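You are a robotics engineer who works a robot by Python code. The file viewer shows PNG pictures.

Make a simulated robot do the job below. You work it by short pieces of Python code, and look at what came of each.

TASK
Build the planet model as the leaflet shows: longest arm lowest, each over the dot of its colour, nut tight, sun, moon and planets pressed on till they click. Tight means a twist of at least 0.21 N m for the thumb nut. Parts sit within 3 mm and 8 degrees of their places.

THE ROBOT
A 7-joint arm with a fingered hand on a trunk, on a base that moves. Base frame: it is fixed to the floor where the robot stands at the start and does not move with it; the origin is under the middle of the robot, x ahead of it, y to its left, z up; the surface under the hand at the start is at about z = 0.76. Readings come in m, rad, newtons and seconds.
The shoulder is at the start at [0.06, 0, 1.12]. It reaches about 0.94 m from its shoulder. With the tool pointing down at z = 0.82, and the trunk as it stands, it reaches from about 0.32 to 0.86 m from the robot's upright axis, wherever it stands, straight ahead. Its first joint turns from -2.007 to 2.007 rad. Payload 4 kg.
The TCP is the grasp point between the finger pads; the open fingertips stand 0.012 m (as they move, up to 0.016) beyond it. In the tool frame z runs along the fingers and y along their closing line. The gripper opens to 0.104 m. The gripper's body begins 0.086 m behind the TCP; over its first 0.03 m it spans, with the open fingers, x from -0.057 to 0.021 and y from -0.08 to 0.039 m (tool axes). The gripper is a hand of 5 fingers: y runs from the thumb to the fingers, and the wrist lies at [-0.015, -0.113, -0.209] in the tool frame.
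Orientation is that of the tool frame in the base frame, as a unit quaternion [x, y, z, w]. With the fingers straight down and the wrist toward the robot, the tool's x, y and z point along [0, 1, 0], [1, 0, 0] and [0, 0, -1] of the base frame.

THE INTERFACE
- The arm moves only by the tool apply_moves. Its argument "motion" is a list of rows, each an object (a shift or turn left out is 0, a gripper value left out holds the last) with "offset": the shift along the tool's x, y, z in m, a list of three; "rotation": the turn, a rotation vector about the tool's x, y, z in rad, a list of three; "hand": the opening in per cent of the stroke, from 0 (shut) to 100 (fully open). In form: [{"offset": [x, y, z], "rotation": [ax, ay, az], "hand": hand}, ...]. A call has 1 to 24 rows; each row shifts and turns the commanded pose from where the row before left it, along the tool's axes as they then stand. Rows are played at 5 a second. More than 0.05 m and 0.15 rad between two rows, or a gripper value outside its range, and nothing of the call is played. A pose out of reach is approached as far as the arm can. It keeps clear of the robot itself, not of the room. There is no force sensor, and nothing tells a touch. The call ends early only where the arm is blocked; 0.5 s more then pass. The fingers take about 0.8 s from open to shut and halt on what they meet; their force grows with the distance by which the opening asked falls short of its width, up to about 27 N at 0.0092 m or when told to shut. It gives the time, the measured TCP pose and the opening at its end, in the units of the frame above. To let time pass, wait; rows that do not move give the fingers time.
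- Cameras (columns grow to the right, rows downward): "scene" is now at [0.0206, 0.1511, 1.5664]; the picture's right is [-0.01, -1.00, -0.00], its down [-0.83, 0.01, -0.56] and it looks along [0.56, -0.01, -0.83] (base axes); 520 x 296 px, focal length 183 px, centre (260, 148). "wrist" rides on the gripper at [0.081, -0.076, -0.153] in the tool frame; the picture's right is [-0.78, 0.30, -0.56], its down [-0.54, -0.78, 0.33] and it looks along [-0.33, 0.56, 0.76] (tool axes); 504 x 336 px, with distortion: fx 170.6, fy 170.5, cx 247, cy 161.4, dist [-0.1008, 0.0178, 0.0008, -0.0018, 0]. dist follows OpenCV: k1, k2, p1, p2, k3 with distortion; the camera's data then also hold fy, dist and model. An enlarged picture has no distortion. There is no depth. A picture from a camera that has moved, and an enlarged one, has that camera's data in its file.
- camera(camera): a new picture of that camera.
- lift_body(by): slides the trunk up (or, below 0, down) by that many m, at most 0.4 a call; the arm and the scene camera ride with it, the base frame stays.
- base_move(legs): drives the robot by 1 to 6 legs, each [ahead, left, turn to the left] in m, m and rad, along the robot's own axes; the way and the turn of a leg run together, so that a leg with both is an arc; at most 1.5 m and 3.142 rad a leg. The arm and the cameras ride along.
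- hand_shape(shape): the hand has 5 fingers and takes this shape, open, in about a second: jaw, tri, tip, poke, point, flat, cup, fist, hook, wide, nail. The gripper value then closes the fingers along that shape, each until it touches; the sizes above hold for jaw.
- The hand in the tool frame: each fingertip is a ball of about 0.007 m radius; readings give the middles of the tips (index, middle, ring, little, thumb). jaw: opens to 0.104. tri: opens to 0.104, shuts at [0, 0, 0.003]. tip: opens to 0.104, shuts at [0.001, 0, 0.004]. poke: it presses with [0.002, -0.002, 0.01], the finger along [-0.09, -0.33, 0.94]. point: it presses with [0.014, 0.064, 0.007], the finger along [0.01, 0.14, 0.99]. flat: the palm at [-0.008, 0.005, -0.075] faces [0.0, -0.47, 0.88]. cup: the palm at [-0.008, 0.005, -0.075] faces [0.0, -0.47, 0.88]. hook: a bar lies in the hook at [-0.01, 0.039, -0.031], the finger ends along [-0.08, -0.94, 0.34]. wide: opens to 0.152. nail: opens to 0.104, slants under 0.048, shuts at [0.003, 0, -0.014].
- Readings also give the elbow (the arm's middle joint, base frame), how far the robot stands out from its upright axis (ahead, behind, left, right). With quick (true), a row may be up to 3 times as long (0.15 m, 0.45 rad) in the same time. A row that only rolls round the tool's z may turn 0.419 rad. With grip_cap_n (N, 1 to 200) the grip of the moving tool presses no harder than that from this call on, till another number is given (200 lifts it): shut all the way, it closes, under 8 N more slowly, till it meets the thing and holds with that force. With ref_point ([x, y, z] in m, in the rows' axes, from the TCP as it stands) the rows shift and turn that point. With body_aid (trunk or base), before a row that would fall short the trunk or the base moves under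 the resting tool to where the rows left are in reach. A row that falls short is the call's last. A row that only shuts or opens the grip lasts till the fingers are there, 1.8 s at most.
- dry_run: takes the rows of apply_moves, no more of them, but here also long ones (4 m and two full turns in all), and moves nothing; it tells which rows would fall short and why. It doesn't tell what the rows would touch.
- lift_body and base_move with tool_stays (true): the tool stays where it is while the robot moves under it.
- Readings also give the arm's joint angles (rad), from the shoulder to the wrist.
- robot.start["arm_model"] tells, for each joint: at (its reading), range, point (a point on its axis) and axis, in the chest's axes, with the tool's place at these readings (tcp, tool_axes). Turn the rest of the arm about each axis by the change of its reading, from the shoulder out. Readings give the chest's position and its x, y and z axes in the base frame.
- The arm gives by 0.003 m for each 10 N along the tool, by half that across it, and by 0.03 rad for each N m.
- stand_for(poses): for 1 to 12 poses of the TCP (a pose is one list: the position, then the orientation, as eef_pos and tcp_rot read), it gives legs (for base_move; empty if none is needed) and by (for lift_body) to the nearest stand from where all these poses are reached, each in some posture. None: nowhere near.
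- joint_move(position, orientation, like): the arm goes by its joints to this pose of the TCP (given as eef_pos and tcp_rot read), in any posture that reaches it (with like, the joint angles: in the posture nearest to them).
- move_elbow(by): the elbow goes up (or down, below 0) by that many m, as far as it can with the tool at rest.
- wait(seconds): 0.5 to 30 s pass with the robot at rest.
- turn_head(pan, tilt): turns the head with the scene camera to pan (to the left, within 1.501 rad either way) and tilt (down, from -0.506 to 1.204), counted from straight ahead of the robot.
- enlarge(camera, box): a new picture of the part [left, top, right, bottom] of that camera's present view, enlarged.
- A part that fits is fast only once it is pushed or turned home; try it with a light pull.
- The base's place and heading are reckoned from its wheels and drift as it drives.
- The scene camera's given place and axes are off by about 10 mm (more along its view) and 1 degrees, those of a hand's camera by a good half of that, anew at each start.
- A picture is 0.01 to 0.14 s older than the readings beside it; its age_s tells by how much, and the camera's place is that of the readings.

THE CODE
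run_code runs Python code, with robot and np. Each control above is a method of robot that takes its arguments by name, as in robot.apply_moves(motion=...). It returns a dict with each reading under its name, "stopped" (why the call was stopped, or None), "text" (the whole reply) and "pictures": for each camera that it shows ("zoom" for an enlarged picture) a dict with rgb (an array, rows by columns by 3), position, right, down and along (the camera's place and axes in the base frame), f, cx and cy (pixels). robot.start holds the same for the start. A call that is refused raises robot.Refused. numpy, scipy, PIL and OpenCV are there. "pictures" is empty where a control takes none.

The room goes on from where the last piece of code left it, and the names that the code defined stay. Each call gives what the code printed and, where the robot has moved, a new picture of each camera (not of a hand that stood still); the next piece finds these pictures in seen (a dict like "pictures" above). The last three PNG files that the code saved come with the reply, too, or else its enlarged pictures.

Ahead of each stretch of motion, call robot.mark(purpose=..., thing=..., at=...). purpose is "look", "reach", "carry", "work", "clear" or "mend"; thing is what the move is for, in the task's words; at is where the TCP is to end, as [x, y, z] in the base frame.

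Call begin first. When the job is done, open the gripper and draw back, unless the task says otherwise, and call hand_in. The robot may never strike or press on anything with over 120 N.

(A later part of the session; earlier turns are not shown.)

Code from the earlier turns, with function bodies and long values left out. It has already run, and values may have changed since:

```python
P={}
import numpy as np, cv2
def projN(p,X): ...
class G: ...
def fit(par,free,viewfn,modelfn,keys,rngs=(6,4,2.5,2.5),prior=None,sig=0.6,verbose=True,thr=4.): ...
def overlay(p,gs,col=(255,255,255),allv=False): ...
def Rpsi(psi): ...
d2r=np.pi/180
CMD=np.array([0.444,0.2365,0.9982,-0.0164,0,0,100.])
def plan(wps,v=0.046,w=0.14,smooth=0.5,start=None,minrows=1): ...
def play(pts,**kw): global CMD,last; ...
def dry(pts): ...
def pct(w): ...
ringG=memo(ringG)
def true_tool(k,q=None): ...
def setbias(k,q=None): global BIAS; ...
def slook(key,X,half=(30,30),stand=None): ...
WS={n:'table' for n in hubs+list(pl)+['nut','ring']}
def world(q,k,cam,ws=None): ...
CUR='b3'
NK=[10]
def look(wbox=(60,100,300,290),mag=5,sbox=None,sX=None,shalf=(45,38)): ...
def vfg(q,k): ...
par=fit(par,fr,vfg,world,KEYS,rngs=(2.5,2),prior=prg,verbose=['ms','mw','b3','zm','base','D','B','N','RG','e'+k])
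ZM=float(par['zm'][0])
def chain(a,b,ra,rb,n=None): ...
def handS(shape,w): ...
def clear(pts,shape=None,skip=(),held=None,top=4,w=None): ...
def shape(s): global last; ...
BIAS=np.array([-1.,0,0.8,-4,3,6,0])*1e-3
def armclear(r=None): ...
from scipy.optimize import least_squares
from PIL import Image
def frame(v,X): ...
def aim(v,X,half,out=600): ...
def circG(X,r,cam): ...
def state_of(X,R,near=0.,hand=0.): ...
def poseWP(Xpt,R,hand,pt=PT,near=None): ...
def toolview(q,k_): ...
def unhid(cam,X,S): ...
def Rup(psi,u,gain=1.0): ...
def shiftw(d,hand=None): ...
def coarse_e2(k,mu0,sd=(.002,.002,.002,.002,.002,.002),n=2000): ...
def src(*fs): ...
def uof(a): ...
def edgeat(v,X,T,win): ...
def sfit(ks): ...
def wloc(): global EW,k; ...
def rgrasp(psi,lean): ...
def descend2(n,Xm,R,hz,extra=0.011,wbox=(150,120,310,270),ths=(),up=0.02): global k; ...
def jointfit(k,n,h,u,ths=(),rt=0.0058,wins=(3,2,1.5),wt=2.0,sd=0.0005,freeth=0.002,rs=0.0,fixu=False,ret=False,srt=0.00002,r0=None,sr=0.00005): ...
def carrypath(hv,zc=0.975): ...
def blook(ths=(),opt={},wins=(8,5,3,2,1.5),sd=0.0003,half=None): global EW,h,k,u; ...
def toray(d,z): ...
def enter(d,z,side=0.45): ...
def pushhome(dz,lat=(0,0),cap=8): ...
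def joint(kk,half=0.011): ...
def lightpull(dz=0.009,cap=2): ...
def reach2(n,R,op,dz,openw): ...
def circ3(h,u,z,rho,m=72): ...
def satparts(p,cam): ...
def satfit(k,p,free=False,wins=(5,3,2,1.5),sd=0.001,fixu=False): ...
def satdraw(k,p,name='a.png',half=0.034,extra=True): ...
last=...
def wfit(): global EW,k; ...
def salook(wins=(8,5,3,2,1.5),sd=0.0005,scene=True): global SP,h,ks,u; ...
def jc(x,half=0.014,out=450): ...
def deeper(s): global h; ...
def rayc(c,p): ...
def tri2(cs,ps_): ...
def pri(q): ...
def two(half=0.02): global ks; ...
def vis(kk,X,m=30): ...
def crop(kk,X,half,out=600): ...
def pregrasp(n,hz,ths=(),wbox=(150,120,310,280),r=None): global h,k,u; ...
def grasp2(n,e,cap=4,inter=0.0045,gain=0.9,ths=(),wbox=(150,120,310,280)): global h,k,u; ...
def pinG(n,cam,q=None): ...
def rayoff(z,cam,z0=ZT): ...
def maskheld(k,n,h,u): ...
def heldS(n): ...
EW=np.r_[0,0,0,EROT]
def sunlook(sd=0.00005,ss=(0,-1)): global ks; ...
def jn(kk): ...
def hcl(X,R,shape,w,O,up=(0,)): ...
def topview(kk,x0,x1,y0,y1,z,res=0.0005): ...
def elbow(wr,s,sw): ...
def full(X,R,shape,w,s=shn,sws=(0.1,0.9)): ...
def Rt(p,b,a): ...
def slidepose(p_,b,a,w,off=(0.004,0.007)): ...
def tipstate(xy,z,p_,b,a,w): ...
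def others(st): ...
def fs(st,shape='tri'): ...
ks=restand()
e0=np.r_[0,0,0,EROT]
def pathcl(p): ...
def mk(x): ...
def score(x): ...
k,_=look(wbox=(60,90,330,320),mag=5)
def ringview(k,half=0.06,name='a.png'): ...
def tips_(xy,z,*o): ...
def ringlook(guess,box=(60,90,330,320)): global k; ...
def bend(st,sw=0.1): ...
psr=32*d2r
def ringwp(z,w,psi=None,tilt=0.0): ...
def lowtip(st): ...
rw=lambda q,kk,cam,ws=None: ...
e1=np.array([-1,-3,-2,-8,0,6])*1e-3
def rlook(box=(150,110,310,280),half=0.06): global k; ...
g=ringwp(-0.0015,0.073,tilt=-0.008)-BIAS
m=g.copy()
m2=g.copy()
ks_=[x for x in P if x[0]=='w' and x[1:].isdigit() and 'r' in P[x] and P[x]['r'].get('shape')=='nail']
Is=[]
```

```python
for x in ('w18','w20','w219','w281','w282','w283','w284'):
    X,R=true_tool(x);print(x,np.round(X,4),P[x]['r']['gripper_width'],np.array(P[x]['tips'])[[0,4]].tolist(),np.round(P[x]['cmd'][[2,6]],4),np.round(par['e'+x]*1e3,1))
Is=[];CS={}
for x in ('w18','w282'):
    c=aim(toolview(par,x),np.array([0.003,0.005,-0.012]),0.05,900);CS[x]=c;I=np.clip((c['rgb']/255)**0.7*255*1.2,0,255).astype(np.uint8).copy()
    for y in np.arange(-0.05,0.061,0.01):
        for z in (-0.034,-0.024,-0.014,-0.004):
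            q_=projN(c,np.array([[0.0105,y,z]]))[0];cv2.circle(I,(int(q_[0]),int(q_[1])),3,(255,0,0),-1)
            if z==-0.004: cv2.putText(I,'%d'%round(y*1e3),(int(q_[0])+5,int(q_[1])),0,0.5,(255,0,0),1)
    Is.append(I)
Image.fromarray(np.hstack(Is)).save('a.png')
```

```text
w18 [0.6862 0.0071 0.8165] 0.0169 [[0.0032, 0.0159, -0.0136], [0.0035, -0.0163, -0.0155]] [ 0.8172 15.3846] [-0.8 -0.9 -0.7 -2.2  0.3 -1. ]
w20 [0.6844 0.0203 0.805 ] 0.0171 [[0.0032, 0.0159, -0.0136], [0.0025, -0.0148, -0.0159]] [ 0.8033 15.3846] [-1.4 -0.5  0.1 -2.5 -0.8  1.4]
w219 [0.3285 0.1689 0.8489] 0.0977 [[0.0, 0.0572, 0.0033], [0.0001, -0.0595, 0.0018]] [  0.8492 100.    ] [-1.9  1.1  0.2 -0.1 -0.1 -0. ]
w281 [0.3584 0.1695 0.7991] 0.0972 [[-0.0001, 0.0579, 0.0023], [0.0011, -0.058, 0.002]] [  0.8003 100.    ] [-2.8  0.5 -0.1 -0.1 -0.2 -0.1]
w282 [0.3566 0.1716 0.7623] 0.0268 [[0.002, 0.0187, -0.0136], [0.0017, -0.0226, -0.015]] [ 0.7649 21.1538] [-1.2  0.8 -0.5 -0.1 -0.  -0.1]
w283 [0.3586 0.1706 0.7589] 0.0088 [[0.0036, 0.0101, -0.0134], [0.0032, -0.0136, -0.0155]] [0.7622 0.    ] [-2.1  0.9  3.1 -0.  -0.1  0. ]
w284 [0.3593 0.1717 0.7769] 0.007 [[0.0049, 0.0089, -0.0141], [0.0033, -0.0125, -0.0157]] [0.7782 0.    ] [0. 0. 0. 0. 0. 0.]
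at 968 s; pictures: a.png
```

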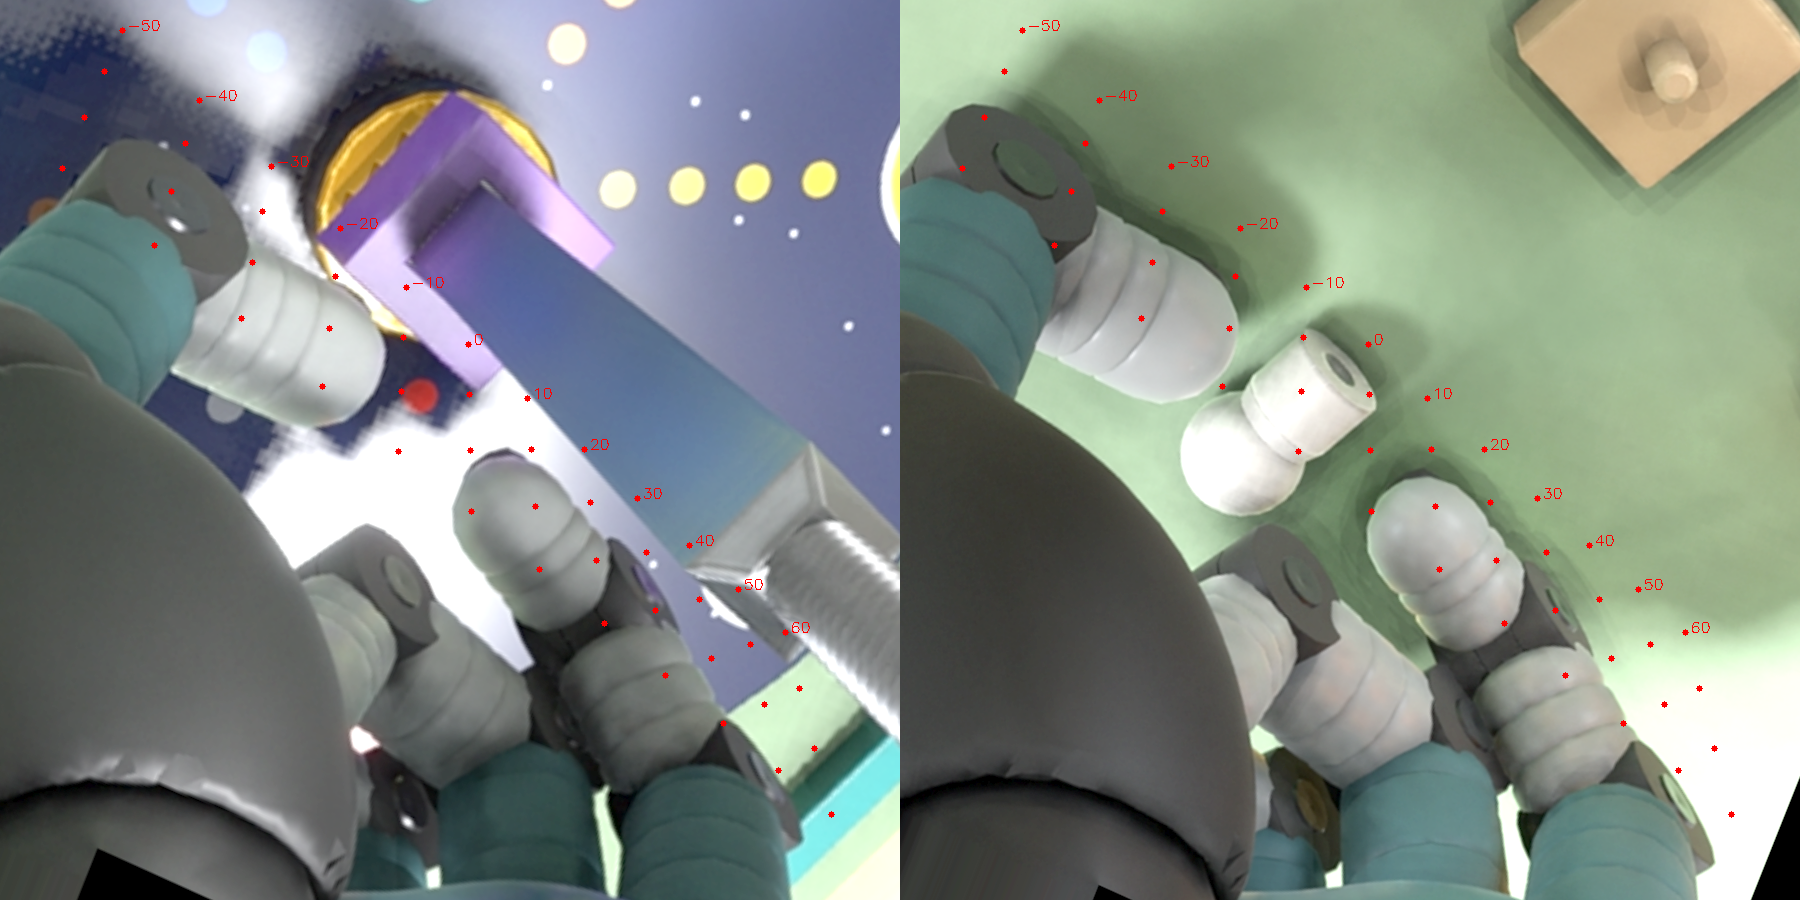

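```python
BIAS[:]=[-0.0015,-0.003,0.0,-0.017,-0.005,-0.002,0];RM=0.02545
PR=np.array([0.003,RM-0.0005,-0.004])   # the middle of the ring's underside in the tool frame
def rimwp(z,w,psi=None):
    R=Rpsi(psr if psi is None else psi);return state_of(np.r_[par['ring'][:2],ZM+z]-R@PR,R,psr,pct(w))
up=rimwp(0.036,0.078)-BIAS;a=CMD.copy();a[2]+=0.016;a[6]=pct(0.078)
pts=np.vstack([CMD,a,up]);print([fs(x_+BIAS)[:2] for x_ in pts],np.round(up,4))
play(pts);r=shape('nail');print(r['fingertips'],r['gripper_width'])
m=up.copy();m[2]-=0.006;m[6]=pct(0.045);hv=rimwp(0.012,0.024)-BIAS;m2=(m+hv)/2;m2[6]=hv[6]
play(np.vstack([CMD,m,m2,hv]));print(np.array(last['fingertips'])[[0,4]].tolist())
def ringview(k,half=0.06,name='a.png'):
    X,R=true_tool(k);T=np.array(P[k]['tips'])[[0,4]]@R.T+X;print('tips - ring mm',np.round((T-np.r_[par['ring'][:2],ZM])@Rpsi(psr)*1e3,1).tolist())
    c=aim(vfg(par,k),np.r_[par['ring'][:2],ZM+0.005]-R@[0,0.01,0],half,900);Image.fromarray(np.hstack([c['rgb'],overlay(c,[ringG(np.r_[par['ring'][:2],ZM,0,0,0],par['RG'],c['position'])]+[circG(t,0.007,c['position']) for t in T],allv=True)])).save(name);return T
T=rlook(box=(150,100,310,270),half=0.05)
```

```text
[(47, 'curl-teal'), (47, 'palm-teal'), (48, 'palm-teal')] [ 0.4981  0.249   0.7981  0.5755  0.005   0.002  75.    ]
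t 969.5 rows 2 meas-cmd mm [-0.5  1.2 -1. ] mrad [-11.  -5.  -2.] w 0.0789 q [0.143, 1.033, 0.637, 2.0, -2.615, 0.468, 2.068] ["joints allow a turn about the tool's z of: [3.665, -5.76]"] 
[[-0.0004, 0.0583, 0.0018], [-0.0086, -0.0043, -0.0455], [-0.0254, -0.007, -0.0549], [-0.0363, -0.0081, -0.0616], [0.0003, -0.0587, 0.001]] 0.095
t 971.9 rows 3 meas-cmd mm [-0.2 -1.2 -0.3] mrad [-11.  -5.  -2.] w 0.0308 q [0.159, 1.117, 0.641, 1.979, -2.67, 0.513, 2.065] ["joints allow a turn about the tool's z of: [3.665, -5.76]"] 
[[0.002, 0.0198, -0.0138], [0.0015, -0.024, -0.0146]]
[ 1.1  0.  -0.3 -7.8  0.3  6.3]
BIAS mm [-3.3 -3.2 -2.1] mrad [-17.5  -4.7   0.7]
ring in tool [ 2.2 26.6 -1.1] up in tool [    2.    -2. -1000.]
tips - ring mm [[-0.2, -6.8, -19.7], [-0.7, -50.6, -20.6]]
at 972 s; pictures: scene, wrist, a.png
```

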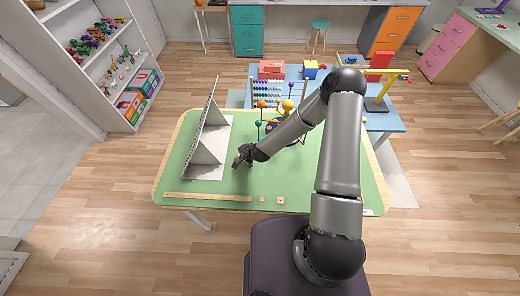

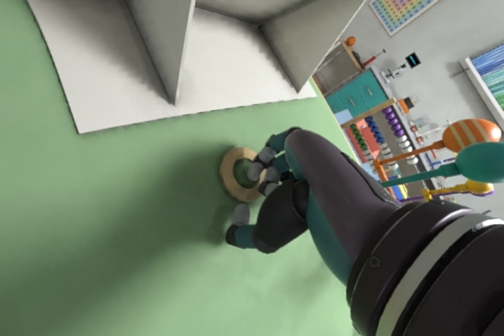

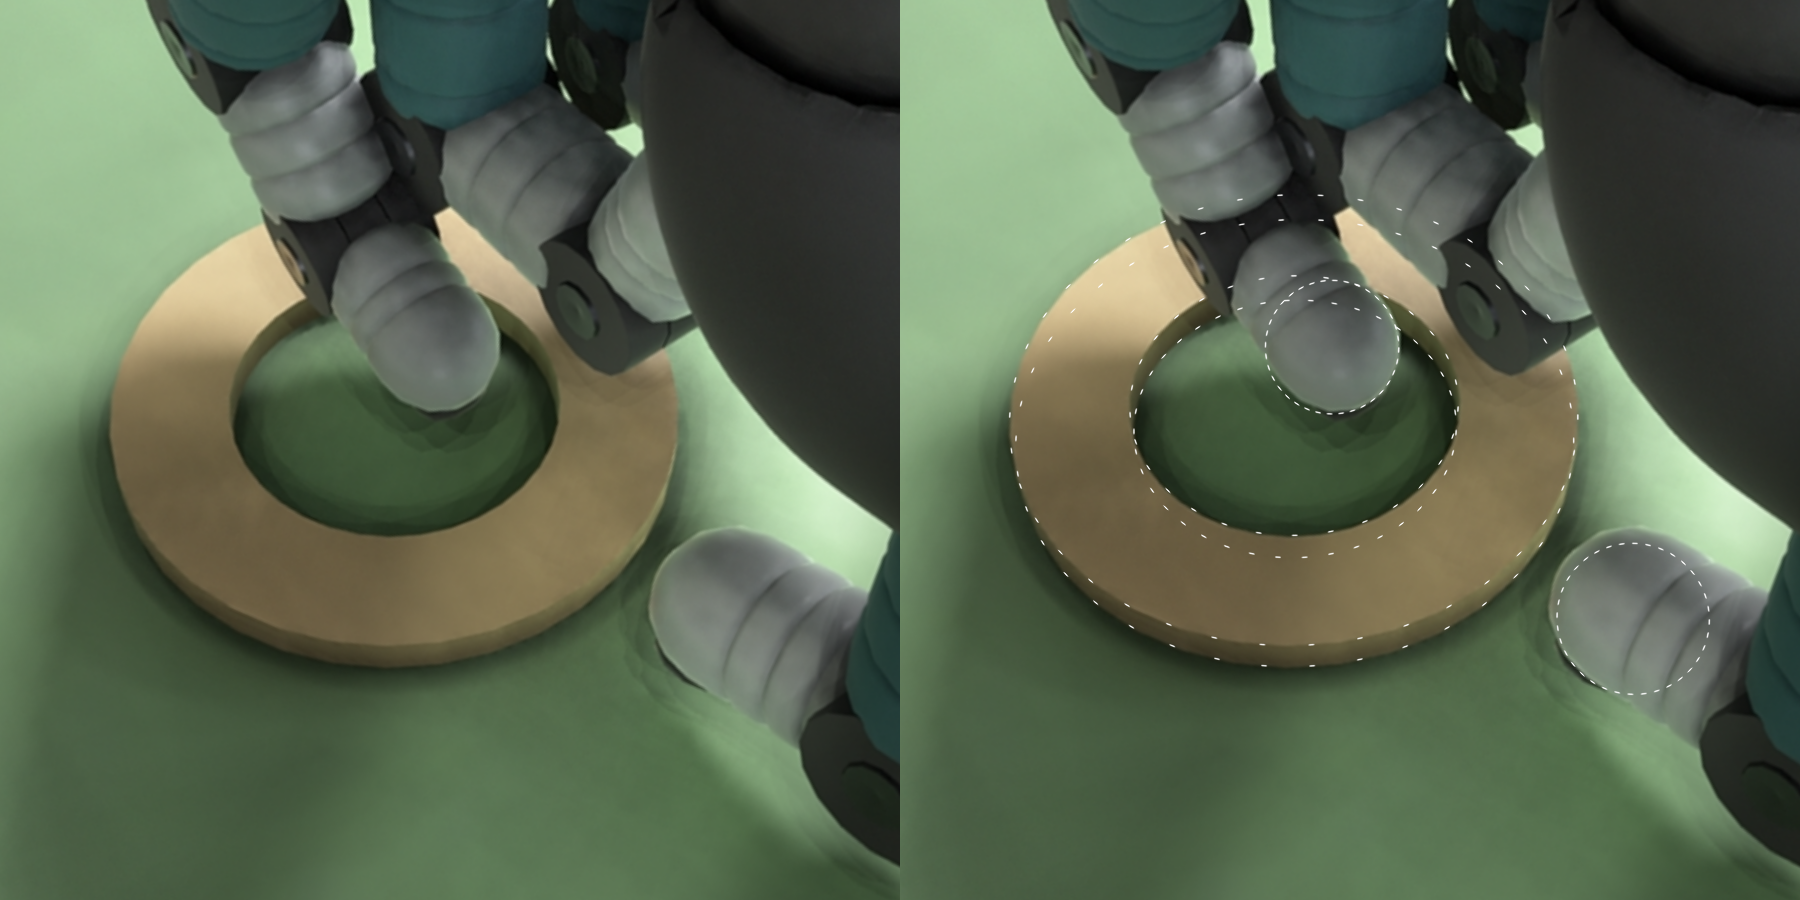

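```python
dv=Rpsi(psr)@[-0.0008,0.003,0]
play(np.vstack([CMD,shiftw(dv+[0,0,-0.005]),shiftw(dv+[0,0,-0.009]),shiftw(dv+[0,0,-0.012])]));print(np.array(last['fingertips'])[[0,4]].tolist())
T=rlook(box=(150,100,310,270),half=0.05)
```

```text
t 973.0 rows 3 meas-cmd mm [ 0.2 -1.3  0. ] mrad [-11.  -5.  -2.] w 0.0242 q [0.148, 1.148, 0.627, 1.955, -2.697, 0.513, 2.08] ["joints allow a turn about the tool's z of: [3.665, -5.76]"] 
[[0.0017, 0.0189, -0.0133], [0.0016, -0.0197, -0.0153]]
[ 0.5  0.1 -0.5 -8.4  0.6  5.8]
BIAS mm [-3.1 -3.5  0. ] mrad [-18.3  -5.6   0.4]
ring in tool [  3.4  23.5 -11. ] up in tool [    1.    -2. -1000.]
tips - ring mm [[-1.7, -4.6, -9.3], [-1.7, -43.2, -11.4]]
at 976 s; pictures: scene, wrist, a.png
```

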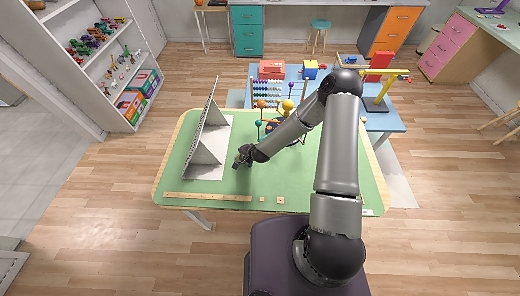

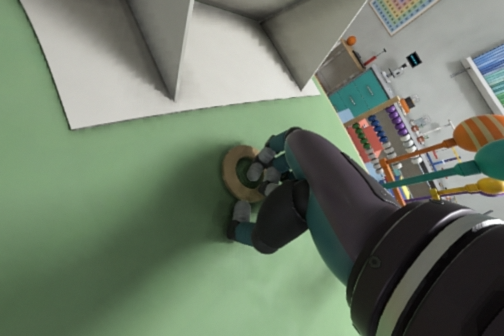

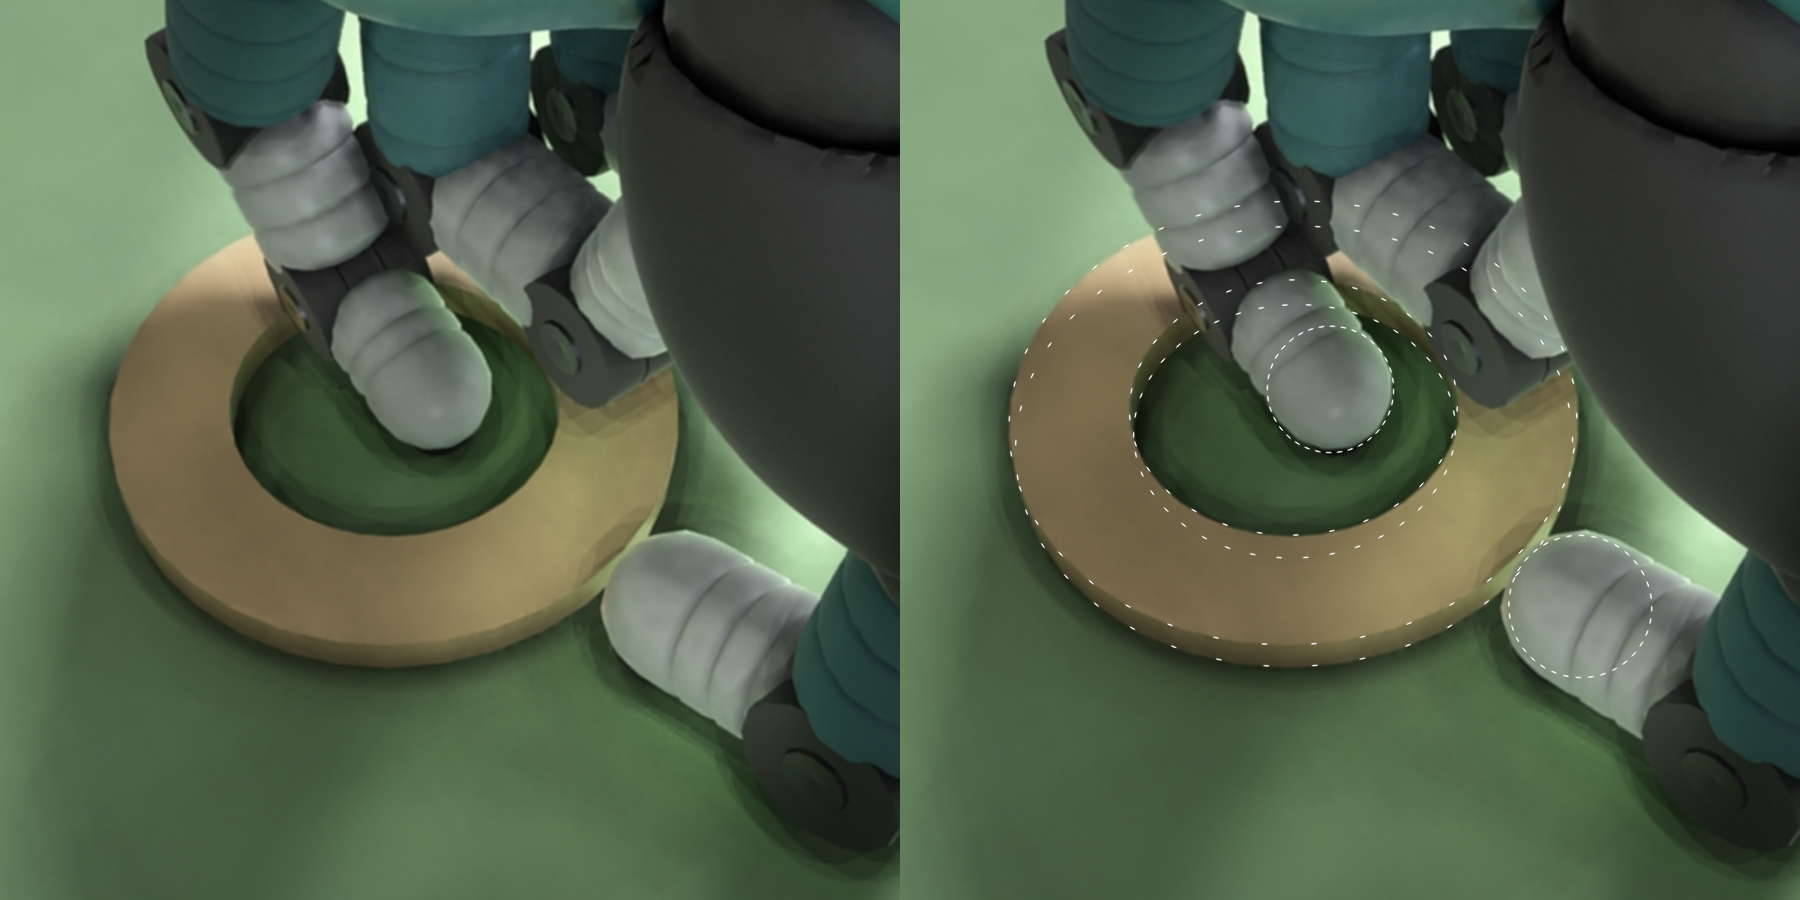

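```python
dv=Rpsi(psr)@[0.0003,-0.0008,0];dn=shiftw(dv+[0,0,-0.0014]);c_=dn.copy();c_[6]=0
play(np.vstack([CMD,dn,c_]),grip_cap_n=5);print(np.array(last['fingertips'])[[0,4]].tolist())
from scipy.spatial.transform import Rotation as Rot
def heldring(p0,box=(150,100,310,270),half=0.05,name='a.png',new=True,wins=(12,8,5,3,2,1.5),extra=()):
    "pose of the ring in the tool frame: middle of its underside, and its downward normal"
    global k
    if new: k,_=look(wbox=box,mag=6)
    v=toolview(par,k);cam=v['position'];Ro,th_,Ri=par['RG'];T_=np.array(P[k]['tips'])
    S=np.vstack([chain(T_[0],T_[0]+[0.002,.011,-.009],.0078,.009),chain(T_[0]+[0.002,.011,-.009],[.008,.036,-.045],.009,.011),chain(T_[4],T_[4]+[-.002,-.013,-.013],.009,.0115),handS('nail',0.01)['curl']+[0,0,0,.002],handS('nail',0.01)['thumb'][-10:]+[0,0,0,.006]]+list(extra))
    A=np.linspace(0,2*np.pi,72,endpoint=False)
    def parts(p):
        nn=uof(p[3:5]);e1_=np.cross([0,1.,0],nn);e1_/=np.linalg.norm(e1_);e2_=np.cross(nn,e1_);U=np.outer(np.cos(A),e1_)+np.outer(np.sin(A),e2_);Tn=-np.outer(np.sin(A),e1_)+np.outer(np.cos(A),e2_);o=[]
        for r_,z,side in ((Ro,th_,0),(Ri,th_,0),(Ro,0,1),(Ri,0,-1)):
            X=p[:3]-nn*z+r_*U;f=((cam-X)*U).sum(1)/np.linalg.norm(cam-X,axis=1);o.append((X,Tn,np.ones(len(A),bool) if side==0 else f*side>0.3))
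        return o
    p=p0.copy()
    for win in wins:
        E=[]
        for X,Tn,ok in parts(p):
            ok=ok&unhid(cam,X,S);Q,gm=edgeat(v,X,Tn,win);ok&=gm>1.0;E.append((Q[ok],ok,np.sqrt(np.minimum(gm[ok],6)/6)))
        def res(p):
            out=[]
            for (X,Tn,_),(Q,ok,w) in zip(parts(p),E):
                if ok.any(): uv=projN(v,X[ok]);t=projN(v,X[ok]+Tn[ok]*1e-4)-uv;t/=np.linalg.norm(t,axis=1,keepdims=True);out.append(((Q-uv)*np.c_[-t[:,1],t[:,0]]).sum(1)*w/max(0.35,win/6))
            o=np.concatenate(out);return np.r_[np.sign(o)*np.sqrt(np.log1p(o*o)),(p-p0)/[.01,.01,.01,.3,.3]]
        p=least_squares(res,p,x_scale=[1e-4]*3+[.01]*2).x
    print(k,'ring',np.round(p[:3]*1e3,2),'normal',np.round(np.degrees(np.arcsin(p[3:5])),1),[int(e[1].sum()) for e in E],'cost %.0f'%(res(p)**2).sum())
    X,R=true_tool(k);c=aim(vfg(par,k),X+R@(p[:3]-[0,0.01,0.003]),half,900);c['rgb']=np.clip((c['rgb']/255)**0.8*255*1.1,0,255).astype(np.uint8);I=c['rgb'].copy()
    for Xp,_,ok in parts(p):
        for q_ in projN(c,Xp[ok]@R.T+X): cv2.circle(I,(int(q_[0]),int(q_[1])),2,(0,0,255),-1)
    Image.fromarray(np.hstack([c['rgb'],I])).save(name);return p
RP=heldring(np.r_[0.0032,0.0235,-0.0045,0,0])
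```

```text
t 980.4 rows 2 meas-cmd mm [-1.6 -1.8 -0.4] mrad [-11.  -3.  -3.] w 0.0106 q [0.152, 1.15, 0.628, 1.958, -2.702, 0.518, 2.082] ["joints allow a turn about the tool's z of: [3.665, -5.76]"] 
[[0.0046, 0.01, -0.0149], [0.0037, -0.0125, -0.016]]
w422 ring [-0.18 25.34 -3.48] normal [-3.7  3.6] [35, 13, 10, 9] cost 69
at 984 s; pictures: scene, wrist, a.png
```

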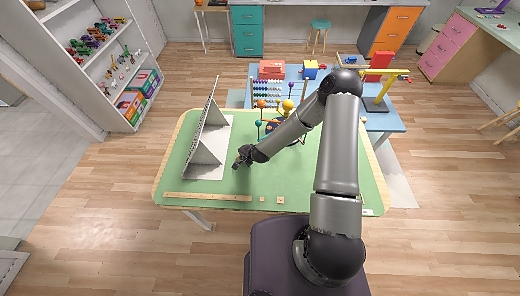

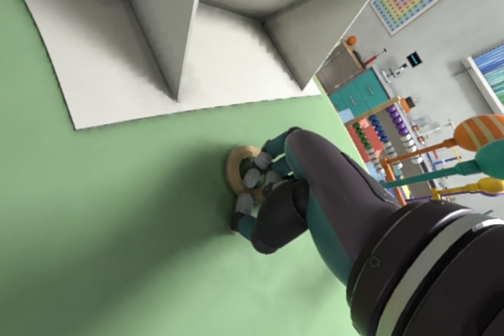

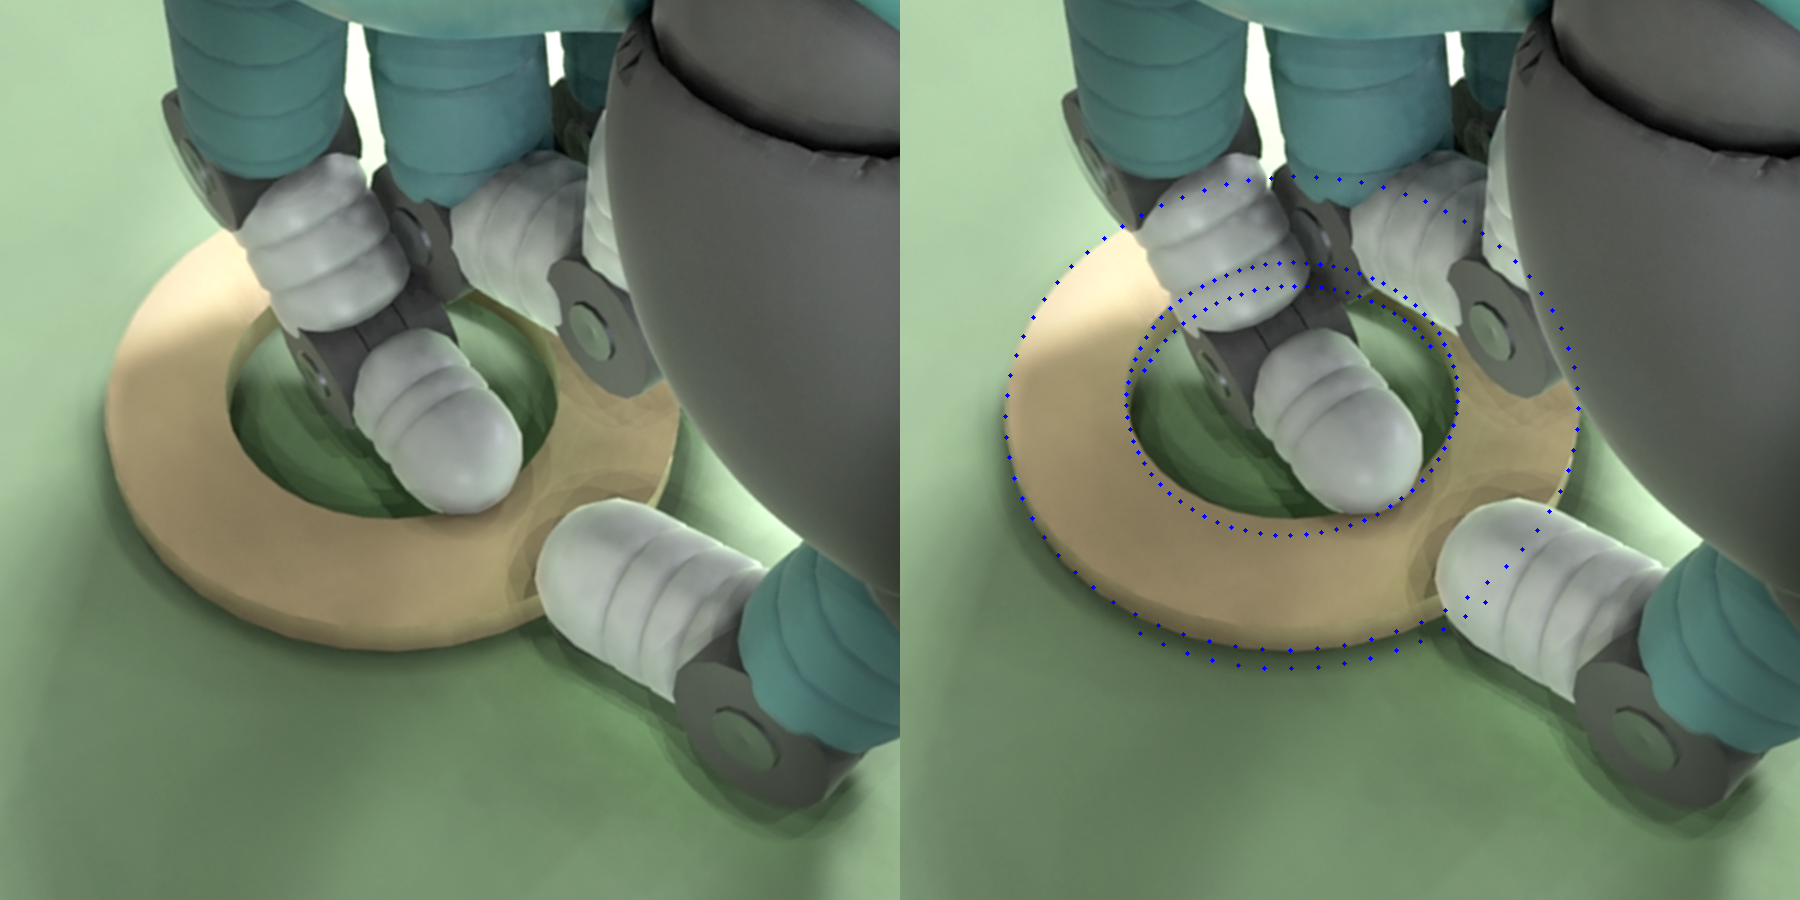

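```python
robot.mark(purpose='carry',thing='ring',at=[0.535,-0.055,0.955])
play(np.vstack([CMD,shiftw([0,0,0.004]),shiftw([0,0,0.010]),shiftw([0,0,0.018])]));print(np.array(last['fingertips'])[[0,4]].tolist())
RP=heldring(np.r_[0.002,0.024,-0.0055,0,0],wins=(6,4,3,2,1.5))
```

```text
t 985.3 rows 3 meas-cmd mm [-0.8 -1.4 -0.5] mrad [-11.  -5.  -2.] w 0.007 q [0.148, 1.098, 0.635, 1.977, -2.656, 0.496, 2.068] ["joints allow a turn about the tool's z of: [3.665, -5.76]"] 
[[0.0045, 0.0091, -0.0137], [0.0014, -0.0146, -0.0151]]
w423 ring [ 1.88 22.85 -5.21] normal [7.1 2.2] [14, 36, 11, 7] cost 57
at 985 s; pictures: scene, wrist, a.png
```

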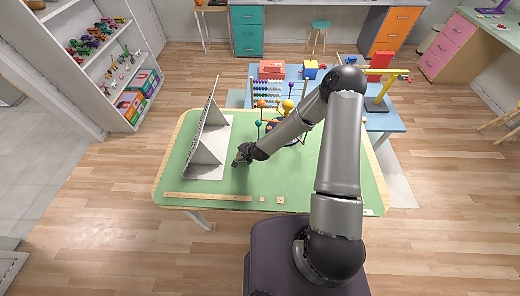

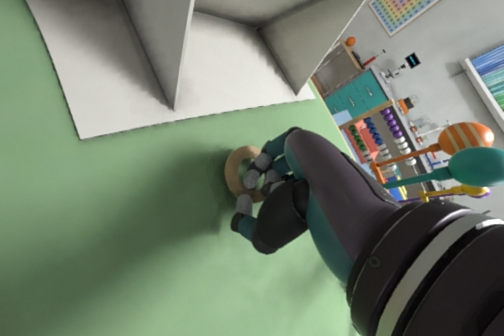

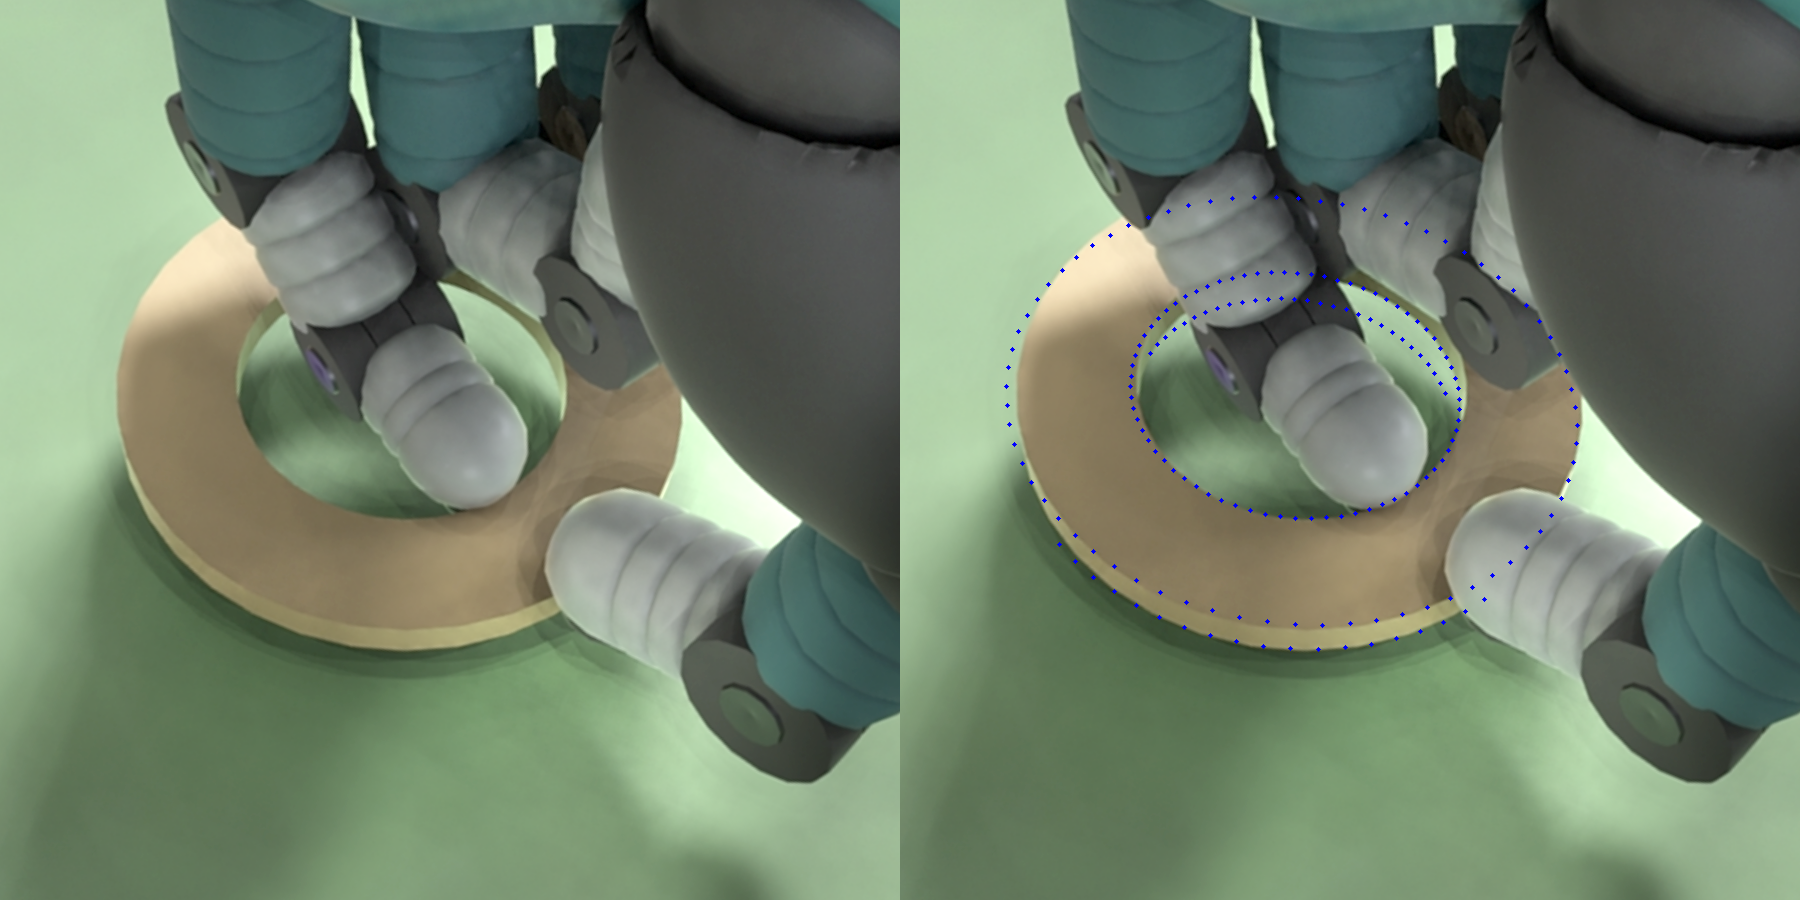

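```python
X,R=true_tool(k);c=aim(vfg(par,k),X+R@(RP[:3]-[0,0.01,0.003]),0.05,900)
PTS={'ot':[(118,390),(140,297),(185,243),(140,473),(200,550),(300,610),(400,629),(480,622),(682,400),(678,460)],'it':[(237,385),(255,315),(262,455),(320,503),(400,519),(565,385)],'ob':[(200,568),(300,630),(400,650),(480,643)],'ib':[(262,335),(470,292),(520,325)]}
def ringfrom(PTS,c,p0):
    Ro,th_,Ri=par['RG'];D={'ot':(Ro,th_),'it':(Ri,th_),'ob':(Ro,0),'ib':(Ri,0)};cam=R.T@(c['position']-X)
    def res(p):
        nn=uof(p[3:5]);o=[]
        for key,L in PTS.items():
            r_,z=D[key];C=p[:3]-nn*z
            for q_ in L: a=R.T@rayc(c,q_);Y=cam+a*((C-cam)@nn)/(a@nn);o.append((np.linalg.norm(Y-C)-r_)*1e3)
        return np.array(o)
    s_=least_squares(res,p0,x_scale=[1e-3]*3+[.03]*2);print(np.round(s_.x[:3]*1e3,2),np.round(np.degrees(s_.x[3:]),1),np.round(s_.fun,2));return s_.x
p1=ringfrom(PTS,c,RP);RP=heldring(p1,new=False,wins=(2.5,2,1.5))
```

```text
[-0.47 24.32 -4.38] [1.5 6.3] [-0.09  0.08 -0.19 -0.33 -0.38 -0.12 -0.1  -0.18  0.06  0.29  0.27  0.47  0.55  0.73  0.16 -0.02 -0.49 -0.11  0.09  0.13  0.01  0.03  0.06]
w423 ring [-0.17 23.91 -4.91] normal [0.6 4.9] [32, 34, 15, 13] cost 78
at 985 s; pictures: a.png
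```

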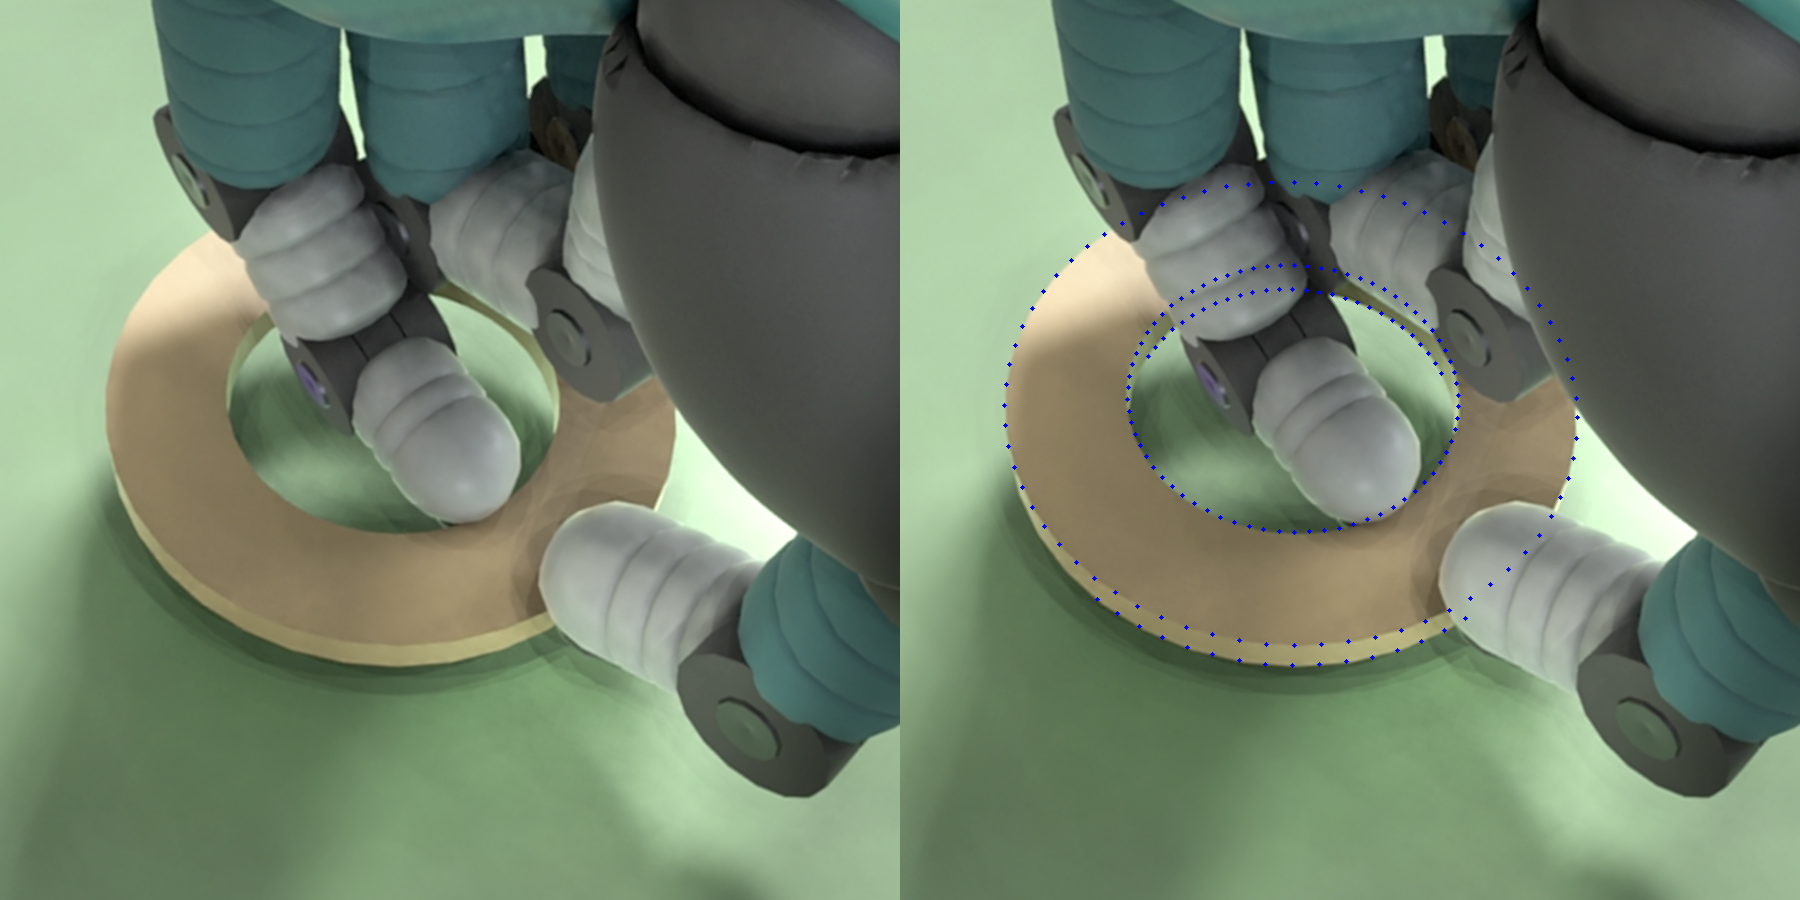

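```python
WS['ring']='hand';XS=par['Saturn'][:3].copy();print(XS)
def ringS(p):
    nn=uof(p[3:5]);e1_=np.cross([0,1.,0],nn);e1_/=np.linalg.norm(e1_);e2_=np.cross(nn,e1_);A=np.arange(20)*np.pi/10
    return np.c_[p[:3]-nn*0.002+0.0255*(np.outer(np.cos(A),e1_)+np.outer(np.sin(A),e2_)),np.full(20,0.007)]
def ringpose(Xc,psi,p=None): 
    p=RP if p is None else p;return poseWP(Xc,Rup(psi,uof(p[3:5])),CMD[6],pt=p[:3])
BIAS[:]=[-0.003,0,0,-0.02,0,0.004,0]
for psd in (32,65):
    hv=ringpose(XS+[0,0,0.036],psd*d2r);a=CMD+0.15*(hv-CMD);a[:3]=[0.48,0.22,0.85];b=CMD+0.7*(hv-CMD);b[:3]=[0.46,0.08,0.965];c_=hv.copy();c_[:3]+=[-0.02,0.02,0.016]
    p=plan([a,b,c_,hv],v=0.034,w=0.1,smooth=0.7);pts=np.vstack([p[:-1],0.3*p[-2]+0.7*p[-1],p[-1]])
    clear(pts,held=ringS(RP),top=6);print([bend(x_+BIAS,0.5) for x_ in pts]);dry(pts)
print(np.round(pts[:,:4],3).tolist())
```

```text
[ 0.5541 -0.0369  0.9431]
clear (15 rows): index-Saturn 14mm@15.0; HELD-Saturn 16mm@13.7; thumb-Saturn 27mm@15.0; palm-Uranus 41mm@3.0; curl-Uranus 42mm@3.3; curl-Saturn 43mm@15.0
[0.45, 0.44, 0.41, 0.37, 0.32, 0.26, 0.21, 0.18, 0.2, 0.25, 0.31, 0.38, 0.44, 0.47, 0.47, 0.47]
dry: every row is in reach
fingertips at the last pose, as now bent (base frame): [[0.539, -0.042, 0.99], [0.538, -0.057, 1.032], [0.545, -0.071, 1.039], [0.55, -0.081, 1.046], [0.521, -0.056, 0.993]]
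clear (16 rows): index-Saturn 14mm@16.0; HELD-Saturn 16mm@14.7; thumb-Saturn 27mm@16.0; palm-Uranus 39mm@3.3; curl-Uranus 41mm@3.7; curl-Saturn 43mm@16.0
[0.45, 0.43, 0.39, 0.32, 0.24, 0.14, 0.07, 0.15, 0.28, 0.4, 0.51, 0.62, 0.72, 0.81, 0.85, 0.86, 0.87]
dry: every row is in reach
fingertips at the last pose, as now bent (base frame): [[0.543, -0.049, 0.99], [0.551, -0.062, 1.032], [0.564, -0.07, 1.039], [0.574, -0.075, 1.046], [0.536, -0.07, 0.993]]
[[0.5, 0.25, 0.779, 0.576], [0.497, 0.244, 0.791, 0.591], [0.49, 0.234, 0.815, 0.62], [0.483, 0.22, 0.842, 0.659], [0.478, 0.2, 0.865, 0.707], [0.474, 0.176, 0.886, 0.762], [0.47, 0.152, 0.906, 0.817], [0.467, 0.127, 0.926, 0.873], [0.464, 0.102, 0.946, 0.93], [0.466, 0.077, 0.962, 0.981], [0.477, 0.05, 0.972, 1.024], [0.492, 0.023, 0.978, 1.064], [0.508, -0.004, 0.984, 1.104], [0.524, -0.031, 0.987, 1.137], [0.538, -0.05, 0.982, 1.152], [0.544, -0.056, 0.978, 1.154], [0.547, -0.059, 0.976, 1.154]]
at 985 s; pictures: scene, wrist
```

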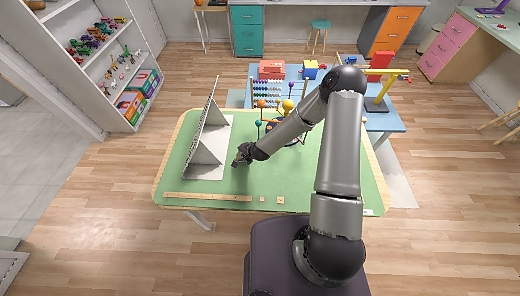

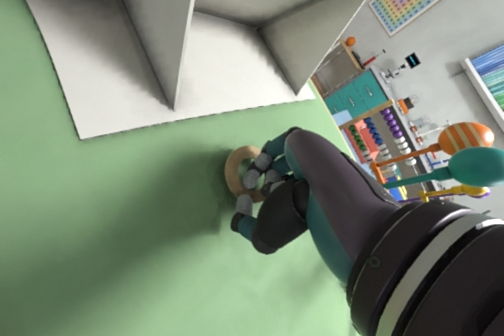

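```python
hv=ringpose(XS+[0,0,0.036],32*d2r);a=CMD+0.15*(hv-CMD);a[:3]=[0.478,0.22,0.85];b=CMD+0.7*(hv-CMD);b[:3]=[0.455,0.08,0.965];c_=hv.copy();c_[:3]+=[-0.015,0.02,0.018]
p=plan([a,b,c_,hv],v=0.034,w=0.1,smooth=0.7);pts=np.vstack([p[:-1],0.3*p[-2]+0.7*p[-1],p[-1]]);clear(pts,held=ringS(RP),top=6)
play(pts);print(np.array(last['fingertips'])[[0,4]].tolist());armclear()
def rslook(wins=(3,2,1.5)):
    global k,RP,EW,ks
    k,_=look(wbox=(110,60,330,290),mag=6);RP=heldring(RP,new=False,wins=wins,name='b.png')
    v=toolview(par,k);m=P[k]['mask'].astype(np.uint8)
    for X_ in ringS(RP):
        a,e1_,e2_=frame(v,X_[:3]);th=np.arange(16)*np.pi/8;cv2.fillConvexPoly(m,np.int32(projN(v,X_[:3]+0.009*(np.outer(np.cos(th),e1_)+np.outer(np.sin(th),e2_)))),1)
    P[k]['mask']=m>0;par['e'+k]=coarse_e2(k,e0)
    par.update(fit(par,{'e'+k:0.02},vfg,world,[k],rngs=(8,5,3,2),verbose=False,prior=lambda q:(q['e'+k]-e0)/np.array([.003]*3+[.005]*3),thr=3));print(np.round(par['e'+k]*1e3,1));setbias(k)
    X,R=true_tool(k);d=X+R@RP[:3]-XS;nn=R@uof(RP[3:5]);print('ring - Saturn mm',np.round(d*1e3,1),'tilt',np.round(np.degrees(nn[:2]),1))
    NK[0]+=1;ks='s%d'%NK[0];slook(ks,par['base'][:3]+[-0.05,-0.02,0.09],(45,40),CUR);sfit(ks);Is=[]
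    Rr=R@Rot.from_rotvec(np.cross([0,0,1.],uof(RP[3:5]))).as_matrix()@np.diag([1,-1,-1.])
    for kk in (k,ks):
        c=aim(vfg(par,kk),XS+[0,0,0.008],0.055,900);c['rgb']=np.clip((c['rgb']/255)**0.75*255*1.15,0,255).astype(np.uint8)
        g=G(np.eye(3),XS,c['position']);g.circ([0,0,-0.0015],0.0211,n=40);g2=G(Rr,X+R@RP[:3],c['position']);g2.circ([0,0,0.0044],0.0322,n=40);g2.circ([0,0,0.0044],0.0187,n=30)
        Is.append(overlay(c,[circG(XS,0.018,c['position']),g,g2],allv=True))
    Image.fromarray(np.hstack(Is)).save('a.png');return d
d=rslook()
```

```text
clear (15 rows): index-Saturn 14mm@15.0; HELD-Saturn 17mm@14.0; thumb-Saturn 27mm@15.0; palm-Uranus 43mm@3.0; curl-Saturn 43mm@15.0; curl-Uranus 44mm@3.0
t 988.7 rows 15 meas-cmd mm [-5.  -1.2  2. ] mrad [-12.  -4.  -1.] w 0.0069 q [0.641, 0.468, 0.346, 1.883, -2.559, -0.527, 1.738] ["joints allow a turn about the tool's z of: [1.222, -5.236]"] 
[[0.0045, 0.0091, -0.0137], [0.0027, -0.0129, -0.0154]]
arm clear Saturn 215 mm swivel right 9 deg
w424 ring [-0.1  24.02 -4.81] normal [0.6 4. ] [30, 34, 13, 13] cost 96
[ -2.6  -1.1  -1.8 -11.1   3.1  14. ]
BIAS mm [-9.6 -0.6  2.1] mrad [-29.3  -2.7   1.1]
ring - Saturn mm [-6.5 -0.6 38. ] tilt [-0.5 -0.8]
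[-6.3 -0.6  0.9 -0.   8.  12.1]
at 989 s; pictures: scene, wrist, b.png, a.png
```

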